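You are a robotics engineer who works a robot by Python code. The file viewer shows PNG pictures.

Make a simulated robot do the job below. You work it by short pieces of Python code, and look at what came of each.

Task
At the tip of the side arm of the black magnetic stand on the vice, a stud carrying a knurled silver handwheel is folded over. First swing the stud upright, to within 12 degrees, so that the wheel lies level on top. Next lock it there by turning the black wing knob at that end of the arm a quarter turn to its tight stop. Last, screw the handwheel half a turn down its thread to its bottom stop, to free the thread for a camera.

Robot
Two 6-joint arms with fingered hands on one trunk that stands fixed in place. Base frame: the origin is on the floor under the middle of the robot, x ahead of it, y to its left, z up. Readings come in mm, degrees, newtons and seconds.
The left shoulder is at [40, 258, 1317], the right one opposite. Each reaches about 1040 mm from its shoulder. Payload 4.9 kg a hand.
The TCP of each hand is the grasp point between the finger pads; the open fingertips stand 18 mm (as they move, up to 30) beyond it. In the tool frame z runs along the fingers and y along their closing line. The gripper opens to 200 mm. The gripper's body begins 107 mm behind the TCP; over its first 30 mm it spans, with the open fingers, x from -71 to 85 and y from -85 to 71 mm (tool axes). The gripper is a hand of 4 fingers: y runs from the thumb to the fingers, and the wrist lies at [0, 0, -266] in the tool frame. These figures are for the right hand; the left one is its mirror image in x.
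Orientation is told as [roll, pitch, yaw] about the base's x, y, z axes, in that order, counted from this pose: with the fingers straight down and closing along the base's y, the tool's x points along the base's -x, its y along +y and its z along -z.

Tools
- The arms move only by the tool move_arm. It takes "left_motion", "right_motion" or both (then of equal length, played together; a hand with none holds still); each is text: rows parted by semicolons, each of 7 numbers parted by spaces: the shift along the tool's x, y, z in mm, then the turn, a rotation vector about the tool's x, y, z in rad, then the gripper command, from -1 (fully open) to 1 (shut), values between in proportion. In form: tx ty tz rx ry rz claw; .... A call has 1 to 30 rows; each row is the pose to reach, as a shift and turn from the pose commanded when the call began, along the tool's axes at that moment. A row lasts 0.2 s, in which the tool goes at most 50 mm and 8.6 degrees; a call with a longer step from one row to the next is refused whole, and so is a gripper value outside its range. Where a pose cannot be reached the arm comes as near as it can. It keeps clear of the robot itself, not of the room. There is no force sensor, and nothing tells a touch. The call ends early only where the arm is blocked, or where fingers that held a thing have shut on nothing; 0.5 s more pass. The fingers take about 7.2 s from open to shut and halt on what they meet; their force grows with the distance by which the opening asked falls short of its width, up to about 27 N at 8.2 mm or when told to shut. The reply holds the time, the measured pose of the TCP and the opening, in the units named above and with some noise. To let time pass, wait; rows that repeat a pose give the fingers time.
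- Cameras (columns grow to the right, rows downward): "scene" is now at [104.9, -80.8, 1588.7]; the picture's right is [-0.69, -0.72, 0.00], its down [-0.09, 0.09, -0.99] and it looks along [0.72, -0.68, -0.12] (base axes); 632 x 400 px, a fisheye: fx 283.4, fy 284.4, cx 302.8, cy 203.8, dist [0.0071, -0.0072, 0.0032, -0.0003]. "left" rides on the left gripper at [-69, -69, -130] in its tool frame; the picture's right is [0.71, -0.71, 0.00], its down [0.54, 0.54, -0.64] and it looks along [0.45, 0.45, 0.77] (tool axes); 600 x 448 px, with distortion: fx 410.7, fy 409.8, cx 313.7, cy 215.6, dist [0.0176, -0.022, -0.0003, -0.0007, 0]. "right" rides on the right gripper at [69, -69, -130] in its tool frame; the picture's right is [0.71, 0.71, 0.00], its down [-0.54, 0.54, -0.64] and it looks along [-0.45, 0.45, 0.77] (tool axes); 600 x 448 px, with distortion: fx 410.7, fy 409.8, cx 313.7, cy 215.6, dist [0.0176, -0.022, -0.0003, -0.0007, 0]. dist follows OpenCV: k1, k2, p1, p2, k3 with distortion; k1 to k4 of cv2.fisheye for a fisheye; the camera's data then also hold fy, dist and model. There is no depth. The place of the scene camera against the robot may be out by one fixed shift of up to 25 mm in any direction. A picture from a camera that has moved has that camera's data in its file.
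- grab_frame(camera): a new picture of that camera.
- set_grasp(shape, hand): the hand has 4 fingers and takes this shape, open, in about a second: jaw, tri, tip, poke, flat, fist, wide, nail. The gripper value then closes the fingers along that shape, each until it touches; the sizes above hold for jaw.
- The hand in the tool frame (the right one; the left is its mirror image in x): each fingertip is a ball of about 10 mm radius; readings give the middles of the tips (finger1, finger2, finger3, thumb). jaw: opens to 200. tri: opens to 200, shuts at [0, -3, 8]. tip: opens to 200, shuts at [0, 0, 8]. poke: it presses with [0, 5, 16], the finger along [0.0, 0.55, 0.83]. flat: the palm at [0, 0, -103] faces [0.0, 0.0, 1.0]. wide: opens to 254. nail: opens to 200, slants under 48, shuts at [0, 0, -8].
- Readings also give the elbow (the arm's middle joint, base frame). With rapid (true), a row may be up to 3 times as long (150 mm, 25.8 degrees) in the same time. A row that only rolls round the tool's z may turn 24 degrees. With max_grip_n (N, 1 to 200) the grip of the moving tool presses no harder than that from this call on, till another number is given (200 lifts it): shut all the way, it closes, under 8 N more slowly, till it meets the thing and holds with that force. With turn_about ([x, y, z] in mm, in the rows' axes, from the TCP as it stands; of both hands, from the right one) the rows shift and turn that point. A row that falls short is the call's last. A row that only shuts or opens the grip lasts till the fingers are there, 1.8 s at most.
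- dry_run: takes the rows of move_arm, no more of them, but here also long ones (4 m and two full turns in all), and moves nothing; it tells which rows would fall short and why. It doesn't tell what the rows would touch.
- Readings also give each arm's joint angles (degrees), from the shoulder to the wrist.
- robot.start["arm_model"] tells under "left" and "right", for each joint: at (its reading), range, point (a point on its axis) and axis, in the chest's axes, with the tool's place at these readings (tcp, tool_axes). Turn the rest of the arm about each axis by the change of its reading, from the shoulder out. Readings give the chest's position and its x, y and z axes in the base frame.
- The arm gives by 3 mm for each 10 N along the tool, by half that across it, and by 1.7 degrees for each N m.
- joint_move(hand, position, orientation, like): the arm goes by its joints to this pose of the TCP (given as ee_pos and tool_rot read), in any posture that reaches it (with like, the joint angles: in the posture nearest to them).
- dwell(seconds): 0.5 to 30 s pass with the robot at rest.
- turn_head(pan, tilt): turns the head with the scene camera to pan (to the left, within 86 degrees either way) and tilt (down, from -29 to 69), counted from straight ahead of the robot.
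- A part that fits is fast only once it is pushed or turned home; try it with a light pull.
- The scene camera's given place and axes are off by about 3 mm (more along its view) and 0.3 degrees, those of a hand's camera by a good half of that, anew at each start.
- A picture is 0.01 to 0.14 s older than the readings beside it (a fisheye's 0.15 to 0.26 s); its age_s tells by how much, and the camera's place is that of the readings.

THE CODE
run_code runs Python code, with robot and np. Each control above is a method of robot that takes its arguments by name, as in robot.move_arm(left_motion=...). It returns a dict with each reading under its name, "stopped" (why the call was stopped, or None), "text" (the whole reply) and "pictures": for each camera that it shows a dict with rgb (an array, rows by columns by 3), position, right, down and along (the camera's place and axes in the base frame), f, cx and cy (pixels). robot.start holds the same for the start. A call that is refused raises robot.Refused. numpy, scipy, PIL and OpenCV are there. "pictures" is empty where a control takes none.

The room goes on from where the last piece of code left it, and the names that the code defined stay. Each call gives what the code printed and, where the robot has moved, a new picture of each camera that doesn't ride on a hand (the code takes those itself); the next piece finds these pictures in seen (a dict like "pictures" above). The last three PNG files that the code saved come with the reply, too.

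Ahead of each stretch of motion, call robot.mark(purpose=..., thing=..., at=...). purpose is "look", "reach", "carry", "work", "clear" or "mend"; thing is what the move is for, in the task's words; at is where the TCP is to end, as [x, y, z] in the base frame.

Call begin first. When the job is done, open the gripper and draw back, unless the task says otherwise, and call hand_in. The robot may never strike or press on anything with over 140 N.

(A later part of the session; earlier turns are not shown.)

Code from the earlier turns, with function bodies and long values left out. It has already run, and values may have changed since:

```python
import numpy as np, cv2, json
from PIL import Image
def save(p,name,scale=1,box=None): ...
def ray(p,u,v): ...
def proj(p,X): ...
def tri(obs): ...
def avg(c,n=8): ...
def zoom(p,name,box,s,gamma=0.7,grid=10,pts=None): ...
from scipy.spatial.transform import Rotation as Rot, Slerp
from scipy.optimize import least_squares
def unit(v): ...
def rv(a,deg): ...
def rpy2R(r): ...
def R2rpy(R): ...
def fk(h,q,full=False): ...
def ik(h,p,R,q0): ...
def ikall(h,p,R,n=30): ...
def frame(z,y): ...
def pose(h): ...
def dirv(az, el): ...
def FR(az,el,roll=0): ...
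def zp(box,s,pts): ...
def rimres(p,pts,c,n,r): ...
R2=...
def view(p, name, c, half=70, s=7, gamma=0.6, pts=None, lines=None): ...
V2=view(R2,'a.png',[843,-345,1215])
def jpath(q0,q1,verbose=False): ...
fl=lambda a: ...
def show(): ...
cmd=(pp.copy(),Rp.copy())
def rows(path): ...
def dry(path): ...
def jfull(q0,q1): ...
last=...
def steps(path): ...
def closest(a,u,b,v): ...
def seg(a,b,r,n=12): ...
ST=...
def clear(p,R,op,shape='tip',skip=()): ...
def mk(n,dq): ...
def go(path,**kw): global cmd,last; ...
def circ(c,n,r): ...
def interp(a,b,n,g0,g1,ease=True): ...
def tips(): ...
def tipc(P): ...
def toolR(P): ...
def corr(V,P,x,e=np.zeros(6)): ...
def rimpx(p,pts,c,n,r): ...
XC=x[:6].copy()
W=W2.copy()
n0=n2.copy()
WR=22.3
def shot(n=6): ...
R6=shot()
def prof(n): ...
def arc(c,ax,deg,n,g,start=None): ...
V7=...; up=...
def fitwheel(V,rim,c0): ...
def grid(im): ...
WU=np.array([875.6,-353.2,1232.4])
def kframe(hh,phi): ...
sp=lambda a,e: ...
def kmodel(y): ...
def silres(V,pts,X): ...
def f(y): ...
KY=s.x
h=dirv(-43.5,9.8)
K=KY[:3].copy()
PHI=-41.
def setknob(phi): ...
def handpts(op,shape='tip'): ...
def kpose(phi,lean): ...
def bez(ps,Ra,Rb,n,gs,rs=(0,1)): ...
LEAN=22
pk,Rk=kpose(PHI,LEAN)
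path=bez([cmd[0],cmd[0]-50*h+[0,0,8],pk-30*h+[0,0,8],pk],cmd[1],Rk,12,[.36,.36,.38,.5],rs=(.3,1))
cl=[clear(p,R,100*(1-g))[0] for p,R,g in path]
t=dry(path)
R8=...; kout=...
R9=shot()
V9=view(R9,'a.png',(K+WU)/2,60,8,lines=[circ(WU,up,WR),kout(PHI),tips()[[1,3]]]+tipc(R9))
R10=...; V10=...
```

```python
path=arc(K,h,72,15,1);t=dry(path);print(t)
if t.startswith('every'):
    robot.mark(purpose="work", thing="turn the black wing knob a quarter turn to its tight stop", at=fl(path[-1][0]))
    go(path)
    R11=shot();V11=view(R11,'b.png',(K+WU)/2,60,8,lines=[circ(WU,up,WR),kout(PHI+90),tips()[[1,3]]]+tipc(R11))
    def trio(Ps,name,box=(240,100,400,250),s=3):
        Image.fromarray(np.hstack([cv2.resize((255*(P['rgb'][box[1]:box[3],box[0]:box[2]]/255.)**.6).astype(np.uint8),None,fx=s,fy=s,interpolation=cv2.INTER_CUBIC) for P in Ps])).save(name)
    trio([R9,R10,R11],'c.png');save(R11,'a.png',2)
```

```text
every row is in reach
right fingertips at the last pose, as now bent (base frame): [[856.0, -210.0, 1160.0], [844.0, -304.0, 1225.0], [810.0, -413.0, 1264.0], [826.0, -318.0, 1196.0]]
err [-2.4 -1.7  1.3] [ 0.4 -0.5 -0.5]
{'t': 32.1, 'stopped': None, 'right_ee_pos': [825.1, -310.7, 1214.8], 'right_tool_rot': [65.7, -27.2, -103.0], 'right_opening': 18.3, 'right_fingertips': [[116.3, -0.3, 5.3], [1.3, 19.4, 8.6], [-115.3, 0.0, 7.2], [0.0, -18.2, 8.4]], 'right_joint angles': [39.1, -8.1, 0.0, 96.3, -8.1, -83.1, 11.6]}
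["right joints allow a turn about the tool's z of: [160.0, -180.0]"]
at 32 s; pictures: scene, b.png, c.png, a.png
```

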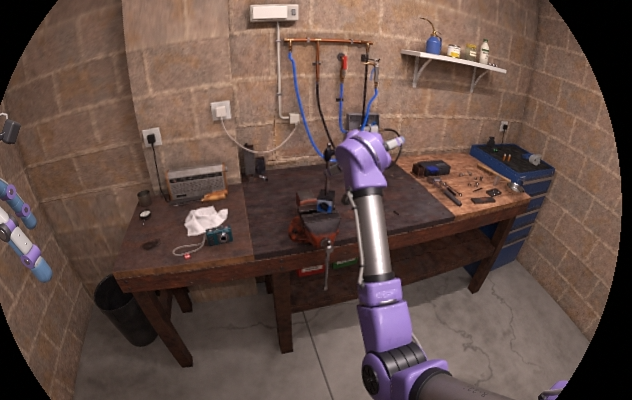

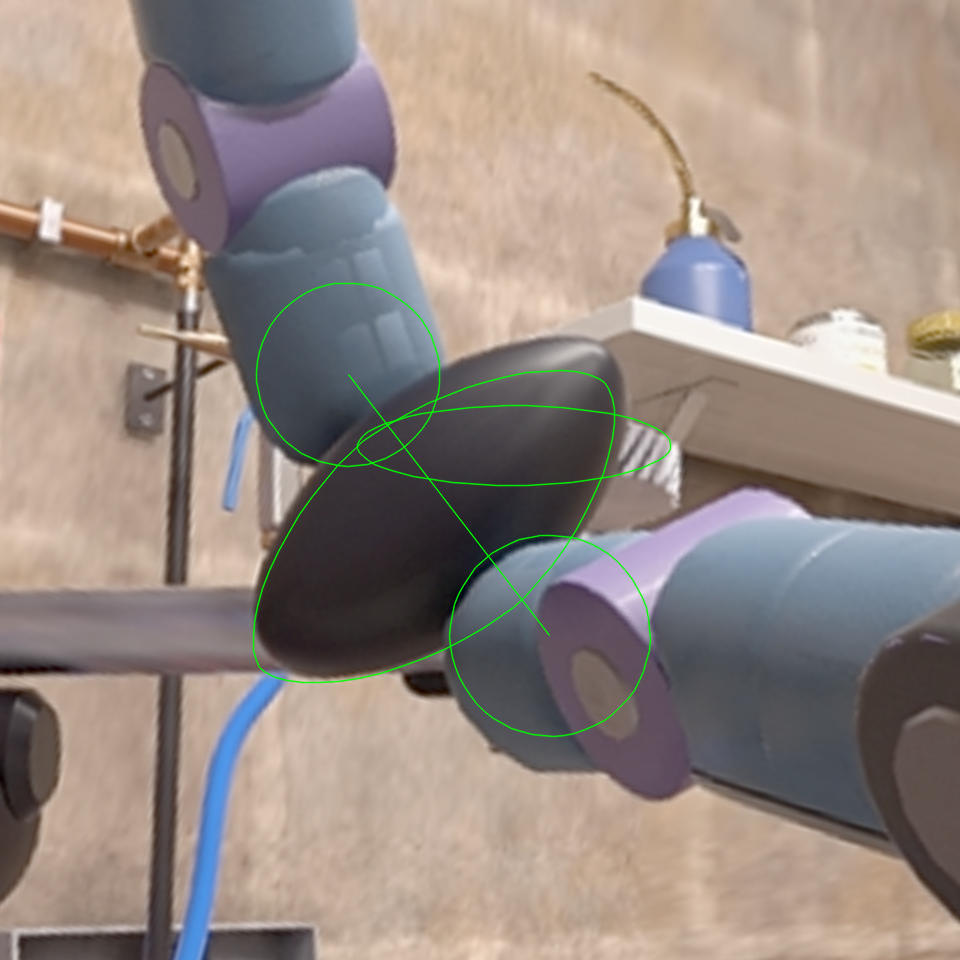

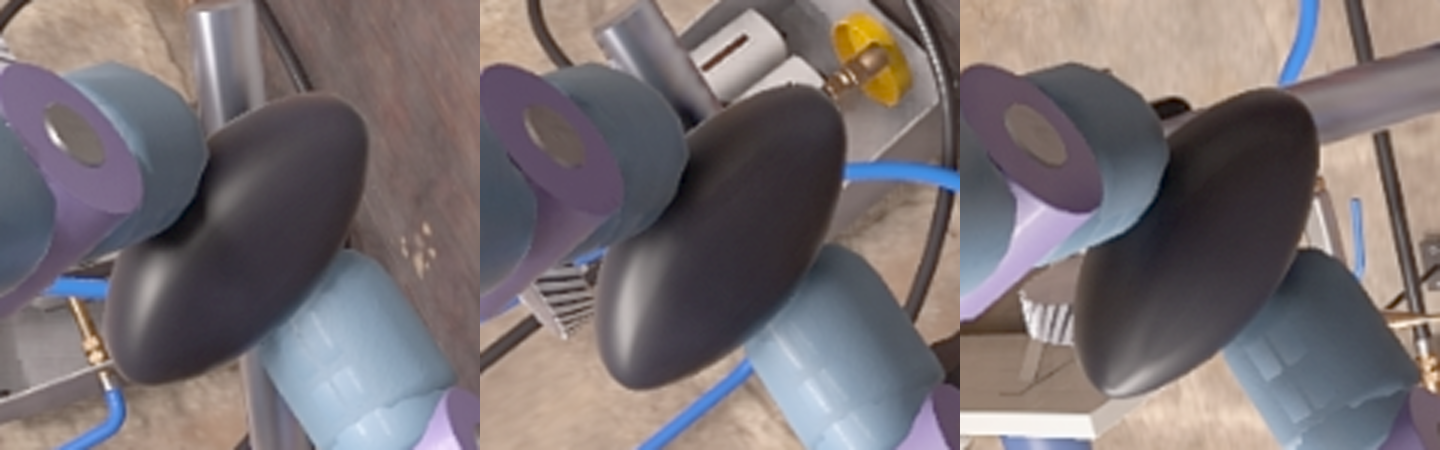

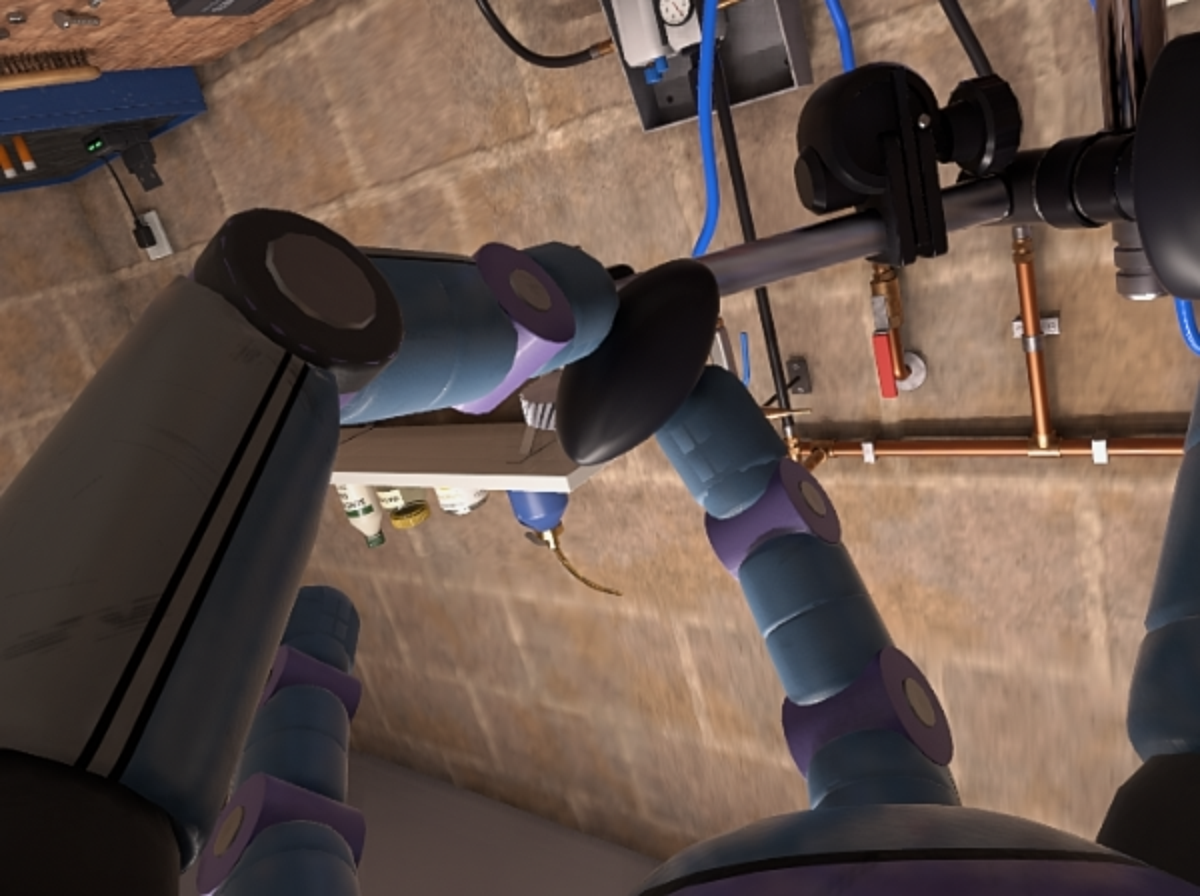

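```python
def fitknob(V,pts,phi0):
    def f(z):
        y=KY.copy();y[:3]=K+z[:3];y[3:5]=[-43.5,9.8];y[5]=z[3];return np.r_[silres(V,pts,kmodel(y))/2,z[:3]/2]
    s=least_squares(f,[0,0,0,phi0]);return s.x,s.cost
print(fitknob(V9,[(300,453),(262,463),(243,490),(238,540),(250,600),(275,665),(400,795),(450,822),(495,832),(530,820),(548,775),(545,700),(370,470),(405,492)],-41))
print(fitknob(V10,[(335,394),(300,408),(275,450),(262,510),(320,735),(360,790),(400,822),(430,827),(465,812),(495,765),(510,700),(430,455),(390,415)],-16))
print(fitknob(V11,[(570,335),(605,346),(625,385),(622,440),(605,495),(500,343),(445,362),(300,480),(268,540),(253,610),(265,655),(300,674),(350,676),(410,666)],49))
print(tips().round())
print('knob2 top',tri([(corr(V2,R2,XC),208,424),(R11,596,147),(R8,342,417)]))
print('posttop',tri([(R11,568,149),(R8,315,404)]))
p,R=pose('right')
for d in (0,4,7,10): Q=rv(h,d);print(d,clear(K+Q@(p-K),Q@R,18,skip=('knob','barrel','rod')))
```

```text
(array([  1.087,  -1.407,   0.27 , -41.735]), np.float64(9.252590834097594))
(array([  1.171,  -1.565,   0.183, -20.794]), np.float64(9.898540410980718))
(array([-0.955, -1.034,  0.638, 48.668]), np.float64(3.384650890599813))
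[[ 853. -212. 1159.]
 [ 842. -307. 1227.]
 [ 808. -413. 1265.]
 [ 823. -320. 1197.]]
knob2 top (array([ 881.322, -219.031, 1224.091]), [0.6, 0.7, 1.0])
posttop (array([ 904.115, -227.231, 1229.199]), [1.3, 1.3])
0 [(19.6, 'f1i', 'knob2'), (24.4, 'f2', 'wheel')]
4 [(13.4, 'f1i', 'knob2'), (18.5, 'f1m', 'knob2')]
7 [(9.1, 'f1i', 'knob2'), (14.3, 'f1m', 'knob2')]
10 [(5.4, 'f1i', 'knob2'), (10.6, 'f1m', 'knob2')]
at 32 s; pictures: none, as the robot has not moved
```

```python
ST['knob2']=seg([881,-219,1187],[881,-219,1213],11)+seg([881,-219,1200],[925,-250,1200],11);ST['post']=seg([905,-227,1040],[905,-227,1229],7,30)
ST['rod']=seg([832.5,-342,1200.6],[915,-245,1200.6],6,60)
Q=rv(h,8);p1,R1_=K+Q@(cmd[0]-K),Q@cmd[1]
c=p1+7*R1_[:,2]
for sg in (1,-1):
    Q2=rv(R1_[:,1],9*sg)
    if (Q2@R1_[:,2])@h<R1_[:,2]@h: break
p2,R2_=c+Q2@(p1-c),Q2@R1_
path=interp(cmd,(p2,R2_),4,1,1);print([clear(p,R,18,skip=('knob','barrel','rod'))[0] for p,R,g in path],steps(path))
if min(clear(p,R,18,skip=('knob','barrel','rod'))[0][0] for p,R,g in path)>8:
    robot.mark(purpose="work", thing="turn the black wing knob to its tight stop", at=fl(p2))
    go(path)
    R12=shot();V12=view(R12,'b.png',(K+WU)/2,60,8,lines=[circ(WU,up,WR),kout(PHI+90)]);trio([R10,R11,R12],'c.png')
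```

```text
[(14.1, 'f1i', 'knob2'), (13.5, 'f1i', 'knob2'), (14.7, 'f1i', 'knob2'), (15.7, 'f1i', 'knob2')] (np.float64(0.4), np.float64(4.1))
err [-1.4 -0.4  0.8] [ 0.5 -0.4 -0.3]
{'t': 33.4, 'stopped': None, 'right_ee_pos': [825.7, -310.6, 1214.4], 'right_tool_rot': [67.0, -16.9, -97.2], 'right_opening': 18.5, 'right_fingertips': [[116.3, -0.3, 5.3], [2.3, 19.7, 7.9], [-115.3, 0.0, 7.2], [0.5, -16.7, 8.8]], 'right_joint angles': [37.7, -1.1, 0.0, 99.8, 9.2, -83.6, 15.7]}
["right joints allow a turn about the tool's z of: [150.0, -180.0]"]
at 33 s; pictures: scene, b.png, c.png
```

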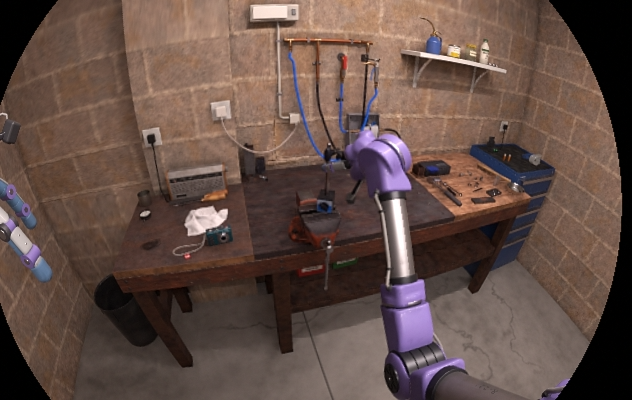

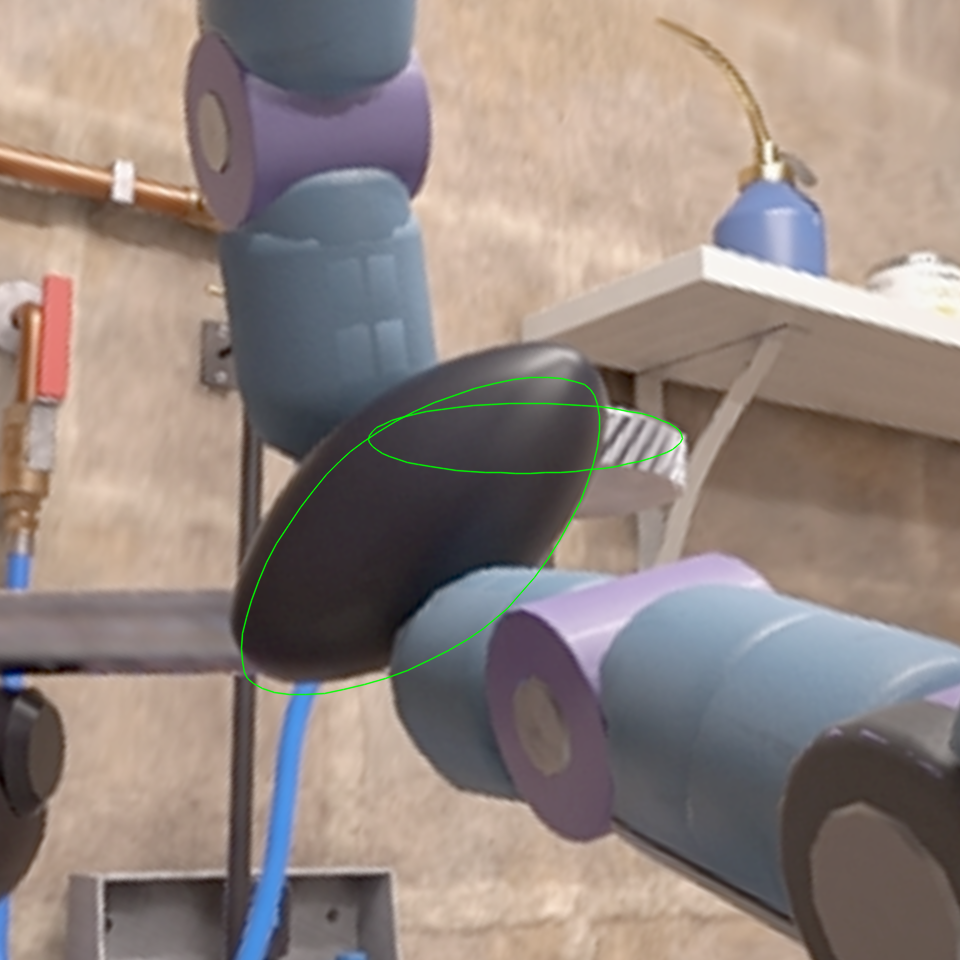

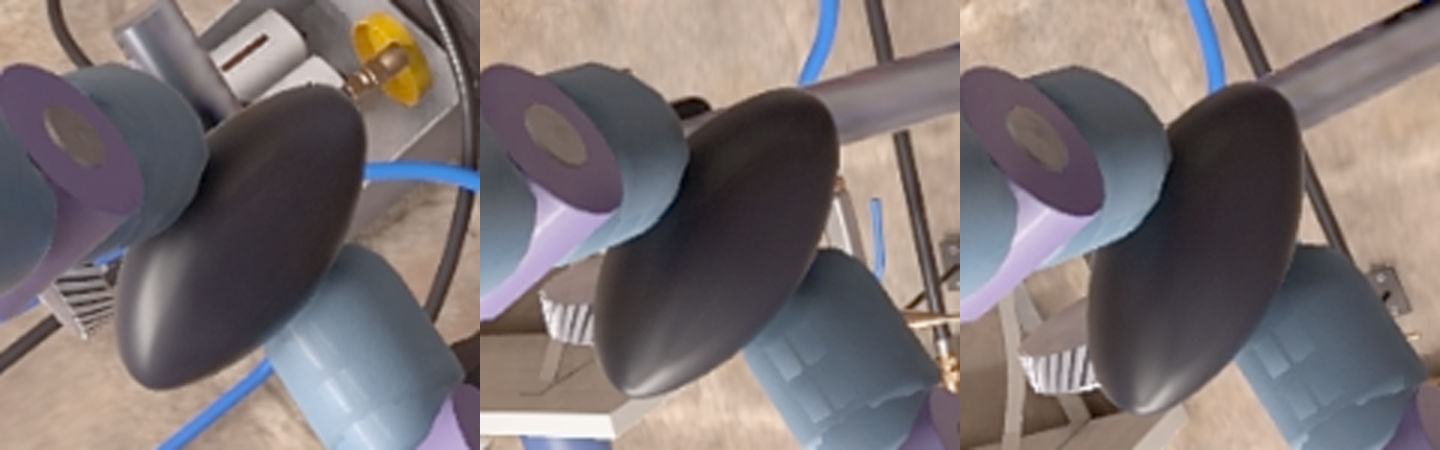

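```python
print(fitknob(V12,[(540,341),(580,351),(603,385),(604,440),(585,495),(480,348),(430,367),(295,465),(258,525),(236,585),(232,630),(250,665),(300,682),(360,676)],49))
setknob(48.5)
WC=WU-3.0*up
def wpose(az,el): 
    R=FR(az,el);return WC-6*R[:,2],R
for el in (38,42,46):
    q=[70,20,0,50,85,-110,-100]
    for az in (50,45,40,20,0,-30,-45,-55,-60,-65):
        p,R=wpose(az,el);q2,e=ik('right',p,R,q);print(el,az,q2.round(),round(e,1),clear(p,R,37,skip=('wheel',)),clear(p,R,62)[:1])
```

```text
(array([ 0.184, -1.055,  1.357, 49.019]), np.float64(1.2044750070484591))
38 50 [  75.   22.    0.   39.   88. -109. -112.] 0.0 [(4.3, 'f2', 'barrel'), (10.2, 'f2', 'knob')] [(0.1, 'f2', 'knob')]
38 45 [  70.   22.    0.   48.   86. -107. -106.] 0.0 [(4.5, 'f2', 'barrel'), (9.4, 'f2', 'knob')] [(0.3, 'f2', 'knob')]
38 40 [  67.   22.    0.   55.   83. -105. -100.] 0.0 [(4.8, 'f2', 'barrel'), (8.9, 'f2', 'knob')] [(0.5, 'f2', 'barrel')]
38 20 [  58.   19.    0.   72.   65. -100.  -80.] 0.0 [(7.8, 'f2', 'barrel'), (10.2, 'f2', 'knob')] [(5.6, 'f2', 'barrel')]
38 0 [  55.   11.    0.   80.   42. -100.  -61.] 0.0 [(13.3, 'f2', 'barrel'), (16.2, 'f2', 'knob')] [(8.5, 'f2', 'wheel')]
38 -30 [  59.   -1.    0.   74.    8. -103.  -36.] 0.0 [(20.0, 'f2', 'barrel'), (22.4, 'th', 'barrel')] [(8.6, 'f2', 'wheel')]
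38 -45 [  64.   -6.    0.   63.   -6. -106.  -20.] 0.0 [(16.9, 'f1i', 'knob'), (21.1, 'f2', 'barrel')] [(8.5, 'th', 'wheel')]
38 -55 [  69.   -7.    0.   52.  -11. -108.   -7.] 0.0 [(14.7, 'f1i', 'knob'), (21.1, 'f2', 'barrel')] [(8.5, 'f2', 'wheel')]
38 -60 [  73.   -8.    0.   44.  -13. -110.   -0.] 0.0 [(15.1, 'f1i', 'knob'), (20.9, 'f2', 'barrel')] [(8.6, 'f2', 'wheel')]
38 -65 [  78.   -8.    0.   34.  -15. -111.    7.] 0.0 [(17.1, 'f1i', 'knob'), (18.5, 'th', 'knob')] [(8.6, 'f2', 'wheel')]
42 50 [  78.   20.    0.   35.   84. -111. -112.] 0.0 [(4.2, 'f2', 'barrel'), (10.4, 'f2', 'knob')] [(0.2, 'f2', 'knob')]
42 45 [  73.   20.    0.   44.   83. -110. -105.] 0.0 [(4.3, 'f2', 'barrel'), (9.8, 'f2', 'knob')] [(0.4, 'f2', 'barrel')]
42 40 [  70.   20.    0.   51.   80. -109.  -99.] 0.0 [(4.7, 'f2', 'barrel'), (9.4, 'f2', 'knob')] [(0.4, 'f2', 'barrel')]
42 20 [  61.   17.    0.   69.   65. -105.  -78.] 0.0 [(8.0, 'f2', 'barrel'), (11.4, 'f2', 'knob')] [(5.4, 'f2', 'barrel')]
42 0 [  59.   11.    0.   76.   44. -105.  -59.] 0.0 [(13.8, 'f2', 'barrel'), (17.9, 'f2', 'knob')] [(8.5, 'f2', 'wheel')]
42 -30 [  62.   -1.    0.   70.   12. -107.  -34.] 0.0 [(19.9, 'f2', 'barrel'), (22.3, 'th', 'barrel')] [(8.6, 'f2', 'wheel')]
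42 -45 [  67.   -5.    0.   60.   -0. -109.  -18.] 0.0 [(16.5, 'f1i', 'knob'), (21.0, 'f2', 'barrel')] [(8.5, 'th', 'wheel')]
42 -55 [  72.   -6.    0.   49.   -6. -111.   -6.] 0.0 [(14.3, 'f1i', 'knob'), (21.0, 'f2', 'barrel')] [(8.5, 'f2', 'wheel')]
42 -60 [  76.   -7.    0.   41.   -8. -112.    1.] 0.0 [(14.7, 'f1i', 'knob'), (20.8, 'f2', 'barrel')] [(8.6, 'f2', 'wheel')]
42 -65 [  82.   -7.    0.   30.   -9. -112.    8.] 0.0 [(16.8, 'f1i', 'knob'), (20.0, 'th', 'barrel')] [(8.6, 'f2', 'wheel')]
46 50 [  82.   19.    0.   30.   80. -113. -112.] 0.0 [(4.1, 'f2', 'barrel'), (10.6, 'f2', 'knob')] [(0.3, 'f2', 'barrel')]
46 45 [  77.   19.    0.   40.   79. -113. -104.] 0.0 [(4.2, 'f2', 'barrel'), (10.3, 'f2', 'knob')] [(0.3, 'f2', 'barrel')]
46 40 [  73.   19.    0.   47.   78. -112.  -98.] 0.0 [(4.6, 'f2', 'barrel'), (10.0, 'f2', 'knob')] [(0.3, 'f2', 'barrel')]
46 20 [  65.   16.    0.   65.   64. -109.  -76.] 0.0 [(8.1, 'f2', 'barrel'), (12.6, 'f2', 'knob')] [(5.3, 'f2', 'barrel')]
46 0 [  62.   10.    0.   72.   45. -109.  -58.] 0.0 [(13.7, 'f2', 'barrel'), (19.5, 'f2', 'knob')] [(8.5, 'f2', 'wheel')]
46 -30 [  65.    0.    0.   66.   16. -111.  -32.] 0.0 [(19.8, 'f2', 'barrel'), (22.1, 'f1i', 'knob')] [(8.6, 'f2', 'wheel')]
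46 -45 [  70.   -4.    0.   56.    5. -113.  -16.] 0.0 [(16.5, 'f1i', 'knob'), (20.9, 'f2', 'barrel')] [(8.5, 'th', 'wheel')]
46 -55 [  75.   -5.    0.   45.   -1. -114.   -4.] 0.0 [(14.3, 'f1i', 'knob'), (21.0, 'f2', 'barrel')] [(8.5, 'f2', 'wheel')]
46 -60 [  79.   -6.    0.   37.   -3. -114.    2.] 0.0 [(14.6, 'f1i', 'knob'), (20.7, 'th', 'barrel')] [(8.6, 'f2', 'wheel')]
46 -65 [  86.   -6.    0.   24.   -5. -112.    9.] 0.0 [(16.9, 'f1i', 'knob'), (19.9, 'th', 'barrel')] [(8.6, 'f2', 'wheel')]
at 33 s; pictures: none, as the robot has not moved
```

```python
WC=WU-2.8*up;EL=42;AZ0=36;AZ1=-62
def wpose(az,el=EL): 
    R=FR(az,el);return WC-7.5*R[:,2],R
pw,Rw=wpose(AZ0)
print('open',clear(cmd[0],cmd[1],56),clear(pw,Rw,56))
best=[]
for b1 in (20,35,50):
  for u1 in (0,15,30):
    for b2 in (25,40):
      for rs in ((0,.85),(.15,.9)):
        path=bez([cmd[0],cmd[0]-b1*h+[0,0,u1],pw-b2*Rw[:,2]+[0,0,15],pw],cmd[1],Rw,15,[.44,.44],rs=rs)
        best.append((min(clear(p,R,56)[0] for p,R,g in path[1:-2]),b1,u1,b2,rs,steps(path)))
for b in sorted(best,reverse=True)[:14]: print(b)
```

```text
open [(14.8, 'f2', 'knob'), (14.8, 'th', 'knob')] [(1.9, 'f2', 'barrel'), (4.3, 'f2', 'knob')]
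((2.0, 'th', 'knob'), 50, 30, 40, (0.15, 0.9), (np.float64(10.3), np.float64(10.7)))
((1.6, 'th', 'wheel'), 50, 15, 40, (0.15, 0.9), (np.float64(10.5), np.float64(10.7)))
((1.5, 'th', 'knob'), 35, 30, 40, (0.15, 0.9), (np.float64(9.4), np.float64(10.7)))
((1.5, 'th', 'knob'), 35, 30, 40, (0, 0.85), (np.float64(9.4), np.float64(9.4)))
((0.9, 'th', 'knob'), 50, 30, 40, (0, 0.85), (np.float64(10.3), np.float64(9.4)))
((0.8, 'th', 'wheel'), 50, 15, 40, (0, 0.85), (np.float64(10.5), np.float64(9.4)))
((-0.6, 'th', 'rod'), 50, 0, 40, (0.15, 0.9), (np.float64(10.7), np.float64(10.7)))
((-0.9, 'th', 'rod'), 35, 15, 40, (0.15, 0.9), (np.float64(9.6), np.float64(10.7)))
((-1.8, 'th', 'rod'), 50, 0, 40, (0, 0.85), (np.float64(10.7), np.float64(9.4)))
((-2.0, 'th', 'rod'), 20, 30, 40, (0.15, 0.9), (np.float64(8.6), np.float64(10.7)))
((-2.8, 'th', 'rod'), 35, 15, 40, (0, 0.85), (np.float64(9.6), np.float64(9.4)))
((-2.9, 'th', 'wheel'), 50, 30, 25, (0.15, 0.9), (np.float64(10.3), np.float64(10.7)))
((-3.0, 'th', 'wheel'), 50, 30, 25, (0, 0.85), (np.float64(10.3), np.float64(9.4)))
((-3.2, 'th', 'wheel'), 35, 30, 25, (0.15, 0.9), (np.float64(9.3), np.float64(10.7)))
at 33 s; pictures: none, as the robot has not moved
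```

```python
best=[]
def kp_(b1,u1,u2,rs): return bez([cmd[0],cmd[0]-b1*cmd[1][:,2]-10*h,(cmd[0]+pw)/2+[-20,-10,u1],pw-8*Rw[:,2]+[0,0,u2],pw],cmd[1],Rw,18,[.44,.44],rs=rs)
for b1 in (25,40):
  for u1 in (30,50):
    for u2 in (40,55):
      for rs in ((0,.85),(.05,.9)):
        path=kp_(b1,u1,u2,rs)
        best.append((min(clear(p,R,56)[0] for p,R,g in path[1:-2]),b1,u1,u2,rs,steps(path)))
for b in sorted(best,reverse=True)[:10]: print(b)
```

```text
((8.5, 'th', 'rod'), 40, 50, 55, (0.05, 0.9), (np.float64(9.7), np.float64(7.7)))
((8.3, 'th', 'rod'), 40, 50, 55, (0, 0.85), (np.float64(9.7), np.float64(7.7)))
((6.9, 'th', 'wheel'), 40, 50, 40, (0.05, 0.9), (np.float64(9.2), np.float64(7.7)))
((6.9, 'th', 'wheel'), 40, 50, 40, (0, 0.85), (np.float64(9.2), np.float64(7.7)))
((5.3, 'th', 'wheel'), 40, 30, 55, (0.05, 0.9), (np.float64(9.5), np.float64(7.7)))
((5.0, 'th', 'rod'), 40, 30, 55, (0, 0.85), (np.float64(9.5), np.float64(7.7)))
((3.0, 'th', 'rod'), 25, 50, 55, (0.05, 0.9), (np.float64(9.7), np.float64(7.7)))
((2.3, 'th', 'wheel'), 40, 30, 40, (0.05, 0.9), (np.float64(9.1), np.float64(7.7)))
((2.3, 'th', 'wheel'), 40, 30, 40, (0, 0.85), (np.float64(9.1), np.float64(7.7)))
((2.2, 'th', 'rod'), 25, 50, 40, (0.05, 0.9), (np.float64(8.8), np.float64(7.7)))
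at 33 s; pictures: none, as the robot has not moved
```

```python
path=kp_(42,52,55,(0.03,.88));t=dry(path);print(t)
if t.startswith('every'):
    robot.mark(purpose="reach", thing="knurled silver handwheel", at=fl(pw))
    go([(cmd[0],cmd[1],.44)]+path)
    R13=shot();save(R13,'a.png',2);V13=view(R13,'b.png',WU,60,8,lines=[circ(WU,up,WR),circ(WU-7*up,up,WR),kout(48.5),tips()[[1,3]]]+tipc(R13))
```

```text
every row is in reach
right fingertips at the last pose, as now bent (base frame): [[812.0, -399.0, 1145.0], [864.0, -338.0, 1228.0], [938.0, -308.0, 1316.0], [886.0, -367.0, 1229.0]]
err [ 0.2 -0.3 -1. ] [ 0.1 -0.2  0.1]
{'t': 38.4, 'stopped': None, 'right_ee_pos': [871.3, -356.8, 1233.6], 'right_tool_rot': [0.0, -48.2, 35.9], 'right_opening': 56.9, 'right_fingertips': [[145.9, 0.2, -13.2], [-0.1, 38.5, 8.2], [-146.4, 0.1, -13.7], [0.2, -38.4, 7.4]], 'right_joint angles': [67.4, 20.3, 0.0, 56.3, 78.3, -107.9, -94.2]}
["right joints allow a turn about the tool's z of: [260.0, -70.0]"]
at 38 s; pictures: scene, a.png, b.png
```

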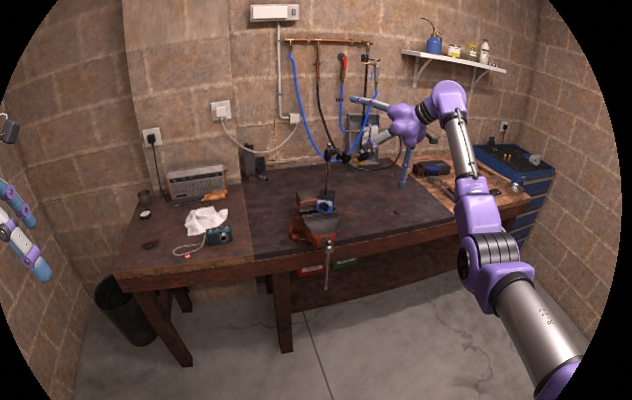

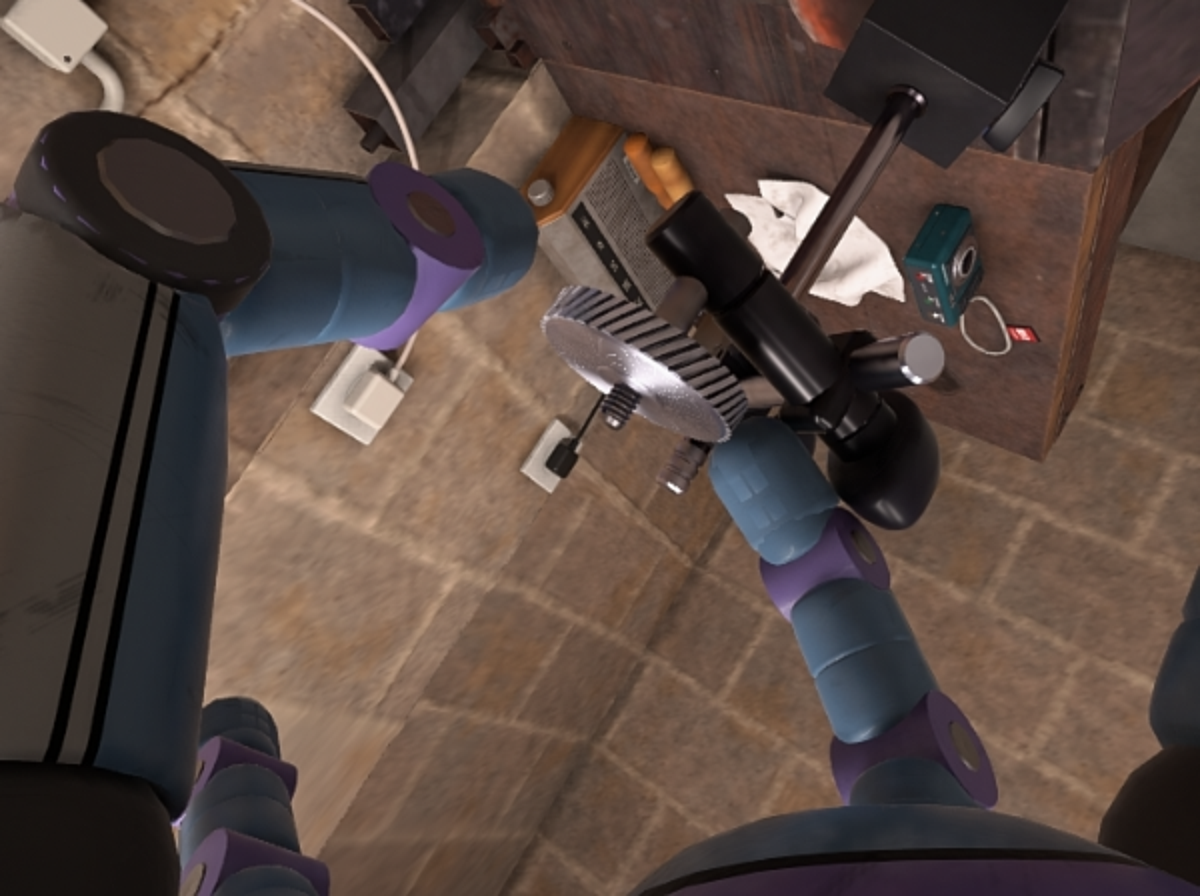

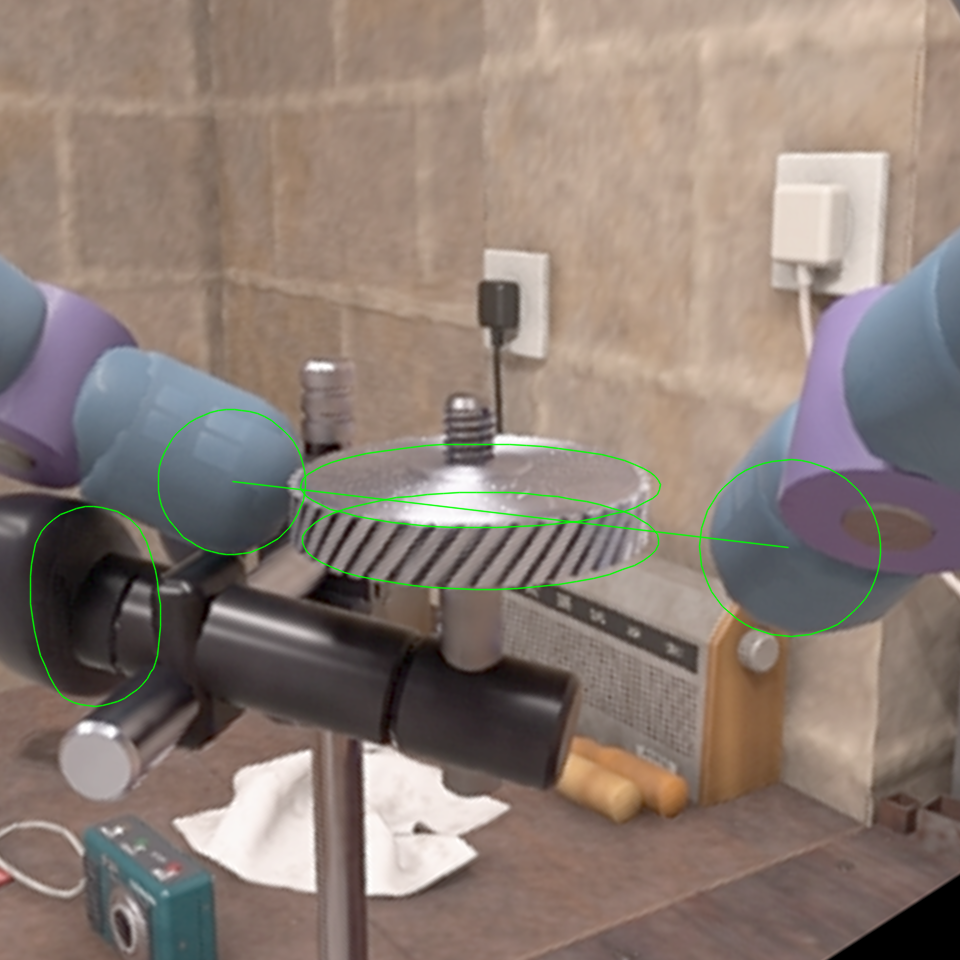

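```python
rim13=[(290,485),(320,459),(400,440),(540,437),(620,455),(651,480),(620,505),(550,521),(470,527),(390,523),(320,508)]
print(fitwheel(V13,rim13,WU))
print('stud tip',tri([(V7,496,398),(V13,467,397)]),'centre',tri([(V7,489,484),(V13,470,482)]))
_=view(R13,'a.png',WU+3*up,14,30,0.7);_=view(R6,'b.png',W+3*n0,14,30,0.7)
```

```text
(array([ 874.505, -352.776, 1233.029]), array([-0.022, -0.016,  1.   ]), np.float64(1.5573136512751389))
stud tip (array([ 873.587, -353.595, 1243.189]), [0.1, 0.1]) centre (array([ 874.271, -352.929, 1232.097]), [0.1, 0.1])
at 38 s; pictures: a.png, b.png
```

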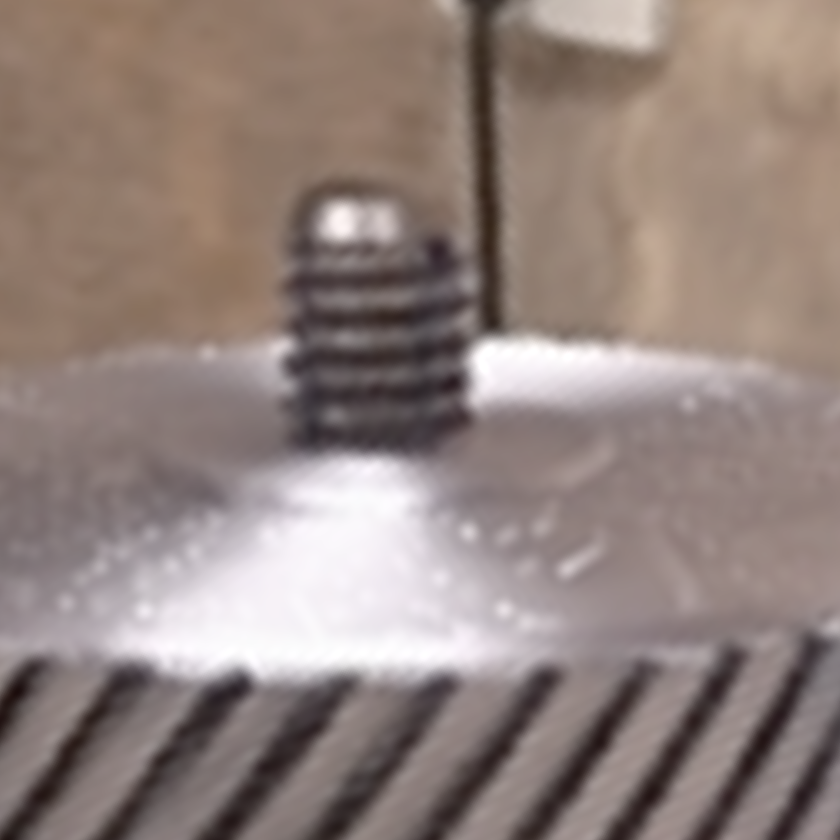

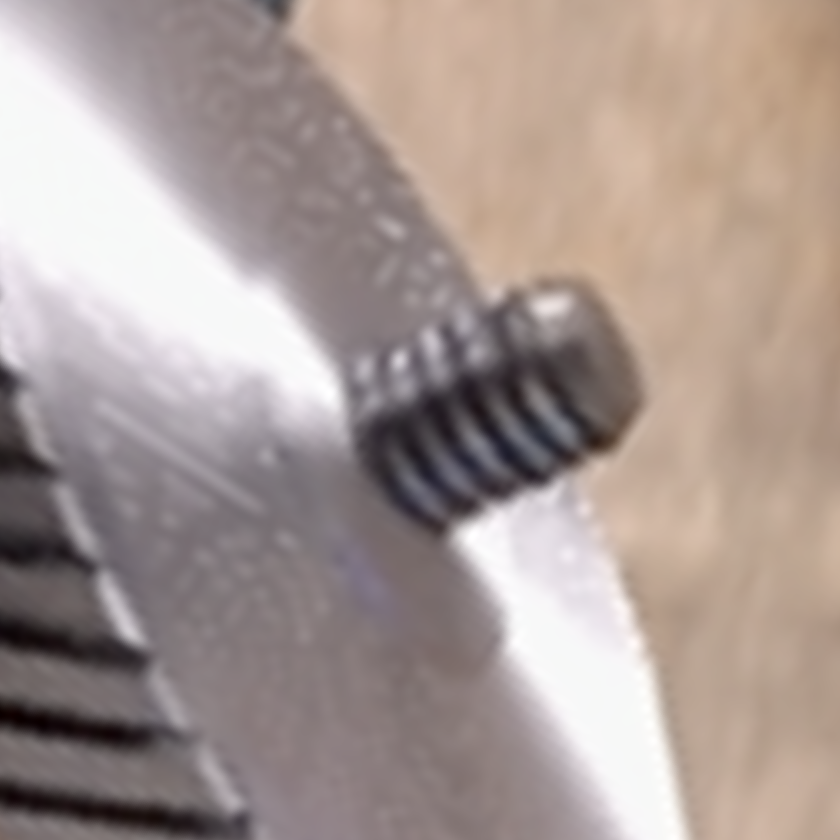

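```python
WU=np.array([874.4,-352.9,1232.6]);WC=WU-2.8*up
pw,Rw=wpose(AZ0)
robot.mark(purpose="work", thing="screw the handwheel down its thread", at=fl(wpose(AZ1)[0]))
go([(pw,Rw,.48),(pw,Rw,1)],max_grip_n=18)
R14=shot()
if 30<last['right_opening']<46:
    go(arc(WU,up,-19,5,1));R15=shot()
    trio([R14,R15],'a.png',box=(250,120,400,250),s=5)
```

```text
err [ 1.7 -0.8 -1.5] [ 0.  -0.1  0.1]
{'t': 40.9, 'stopped': None, 'right_ee_pos': [871.6, -357.0, 1233.3], 'right_tool_rot': [0.1, -48.1, 35.8], 'right_opening': 38.5, 'right_fingertips': [[117.0, 0.4, 5.4], [0.6, 29.2, 7.6], [-121.1, 0.0, 5.1], [0.2, -26.4, 7.7]], 'right_joint angles': [67.2, 20.3, 0.0, 56.6, 78.3, -108.0, -93.9]}
["right joints allow a turn about the tool's z of: [260.0, -70.0]"]
err [ 0.2  0.8 -0.5] [ 0.3 -0.  -0.1]
{'t': 42.4, 'stopped': None, 'right_ee_pos': [869.3, -353.7, 1234.3], 'right_tool_rot': [-0.4, -48.0, 17.2], 'right_opening': 38.0, 'right_fingertips': [[115.9, -0.1, 7.4], [0.7, 28.1, 6.5], [-121.1, 0.0, 5.1], [-0.7, -25.8, 7.8]], 'right_joint angles': [60.3, 16.8, 0.0, 71.4, 61.9, -105.1, -74.6]}
["right joints allow a turn about the tool's z of: [240.0, -90.0]"]
at 42 s; pictures: scene, a.png
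```

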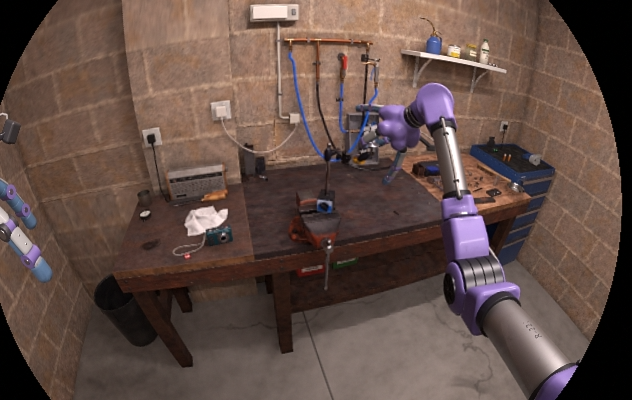

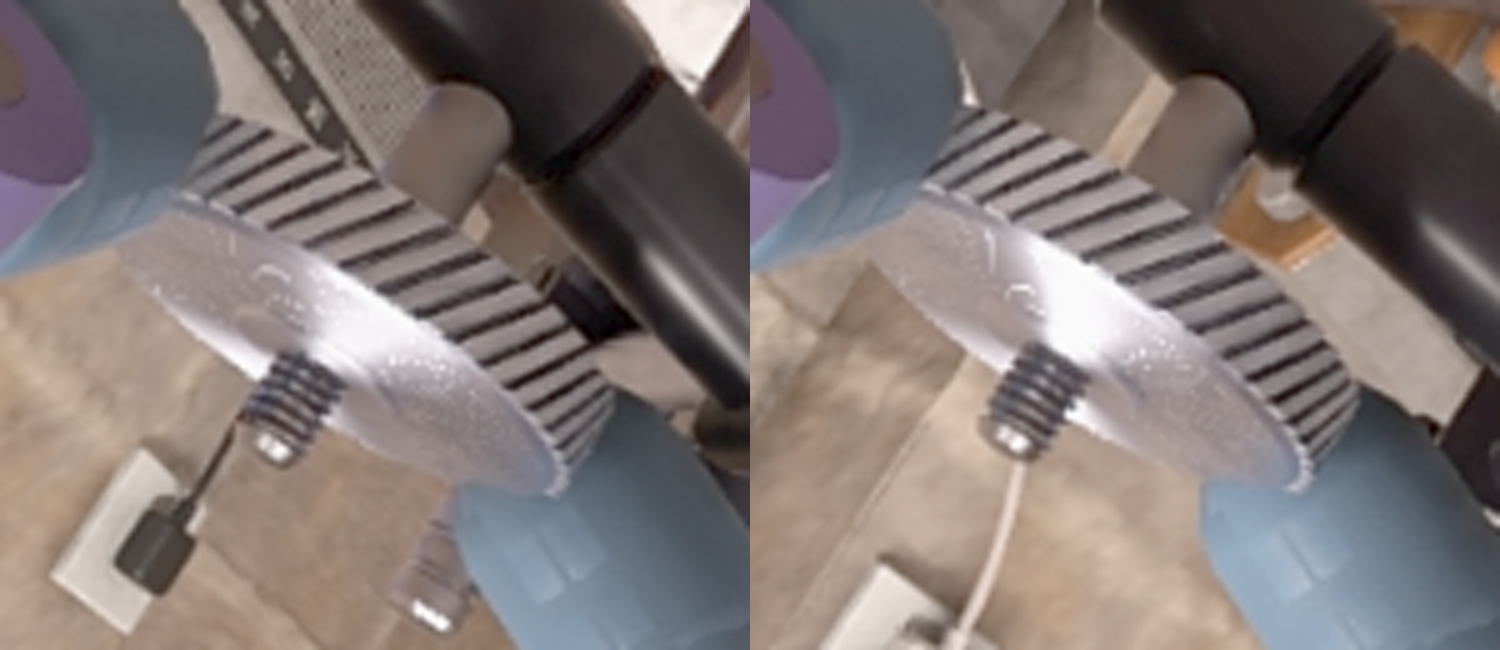

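```python
path=arc(WU,up,-79,14,1);t=dry(path);print(t,steps(path))
if t.startswith('every'):
    robot.mark(purpose="work", thing="screw the handwheel down its thread", at=fl(path[-1][0]))
    go(path);R16=shot()
    trio([R15,R16],'a.png',box=(250,120,400,250),s=5);V16=view(R16,'b.png',WU,60,8,lines=[circ(WU,up,WR),circ(WU-7*up,up,WR),kout(48.5)])
```

```text
every row is in reach
right fingertips at the last pose, as now bent (base frame): [[838.0, -284.0, 1144.0], [899.0, -339.0, 1230.0], [912.0, -423.0, 1322.0], [852.0, -365.0, 1230.0]] (np.float64(0.6), np.float64(6.4))
err [-0.4  0.5  0.7] [ 0.1 -0.2  0. ]
{'t': 45.6, 'stopped': None, 'right_ee_pos': [871.4, -347.5, 1235.5], 'right_tool_rot': [-0.1, -48.2, -62.0], 'right_opening': 38.0, 'right_fingertips': [[115.9, -0.1, 7.4], [0.7, 28.1, 6.5], [-121.1, 0.0, 5.1], [0.6, -27.1, 7.9]], 'right_joint angles': [77.3, -6.9, 0.0, 38.5, -8.4, -112.9, 3.6]}
["right joints allow a turn about the tool's z of: [160.0, -170.0]"]
at 46 s; pictures: scene, a.png, b.png
```

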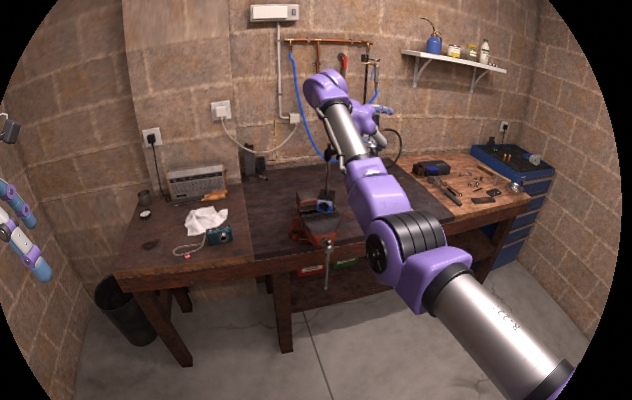

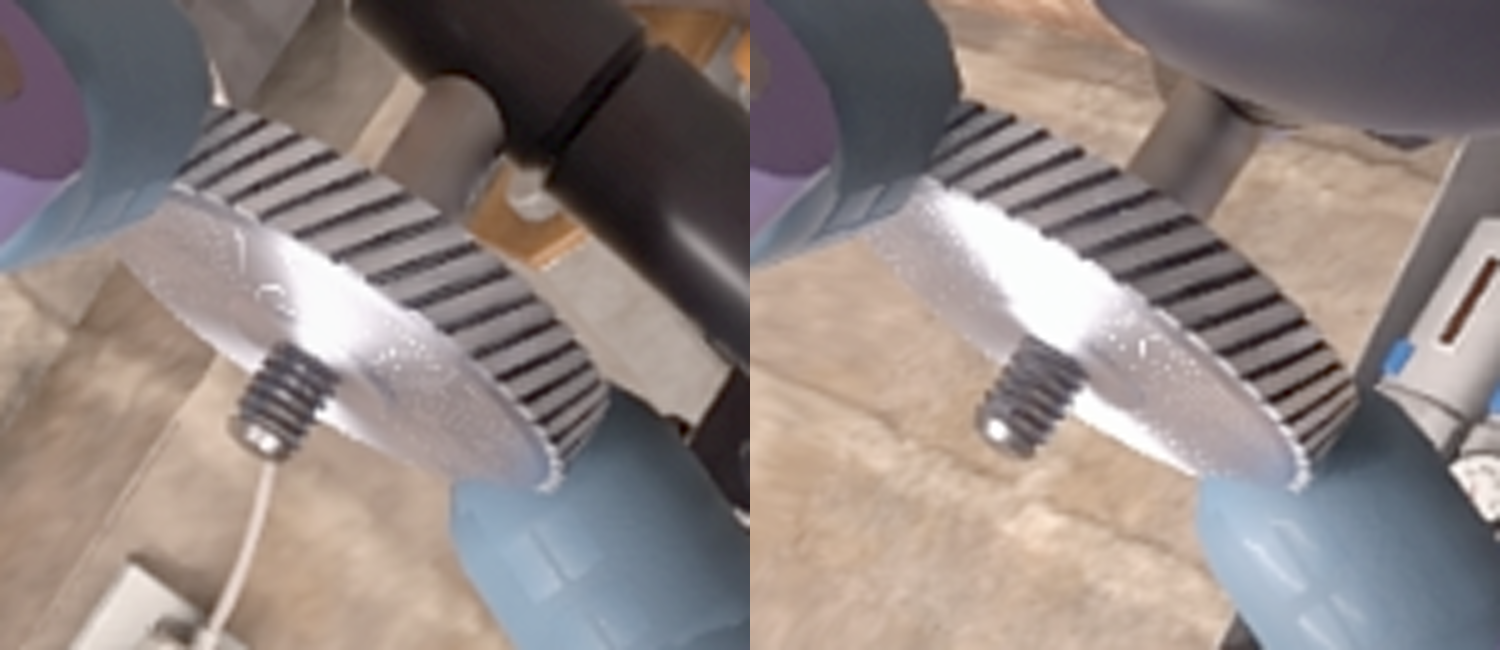

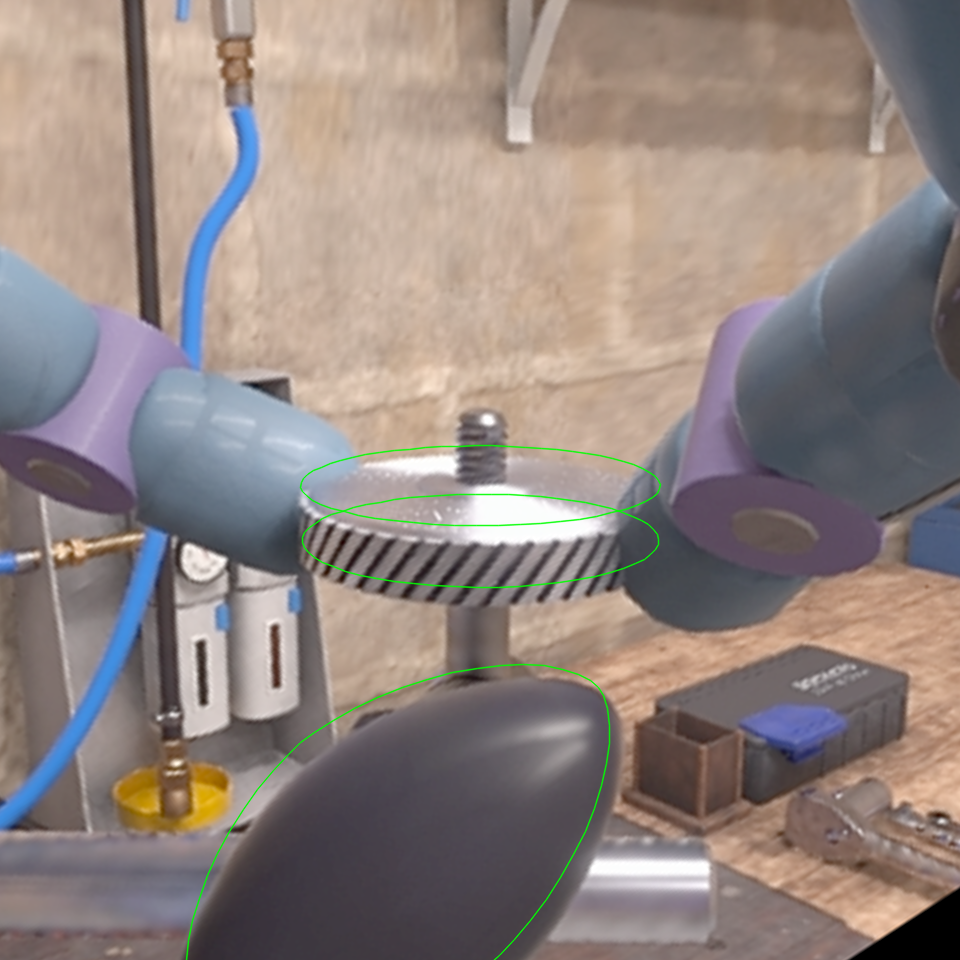

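```python
path=arc(WU,up,98,14,.44);t=dry(path);print(t,steps(path),min(clear(p,R,56)[0] for p,R,g in path))
if t.startswith('every'):
    robot.mark(purpose="reach", thing="knurled silver handwheel, new grip for the second stroke", at=fl(path[-1][0]))
    go([(cmd[0],cmd[1],.44)]+path+[(path[-1][0],path[-1][1],1)]);R17=shot()
    trio([R14,R17],'a.png',box=(250,120,400,250),s=5);V17=view(R17,'b.png',WU,60,8,lines=[circ(WU,up,WR),circ(WU-7*up,up,WR),kout(48.5)])
```

```text
every row is in reach
right fingertips at the last pose, as now bent (base frame): [[811.0, -399.0, 1144.0], [857.0, -331.0, 1229.0], [938.0, -306.0, 1322.0], [891.0, -375.0, 1230.0]] (np.float64(0.8), np.float64(7.9)) (1.9, 'f2', 'barrel')
err [ 0.3 -0.   0.5] [ 0.2 -0.2 -0.1]
{'t': 51.3, 'stopped': None, 'right_ee_pos': [870.2, -356.2, 1235.3], 'right_tool_rot': [-0.3, -48.2, 36.1], 'right_opening': 36.8, 'right_fingertips': [[130.9, -0.6, -0.7], [0.0, 27.1, 7.2], [-130.8, 0.1, -2.1], [0.2, -26.6, 7.0]], 'right_joint angles': [67.2, 20.2, 0.0, 56.9, 78.2, -108.1, -93.9]}
["right joints allow a turn about the tool's z of: [260.0, -70.0]"]
at 51 s; pictures: scene, a.png, b.png
```

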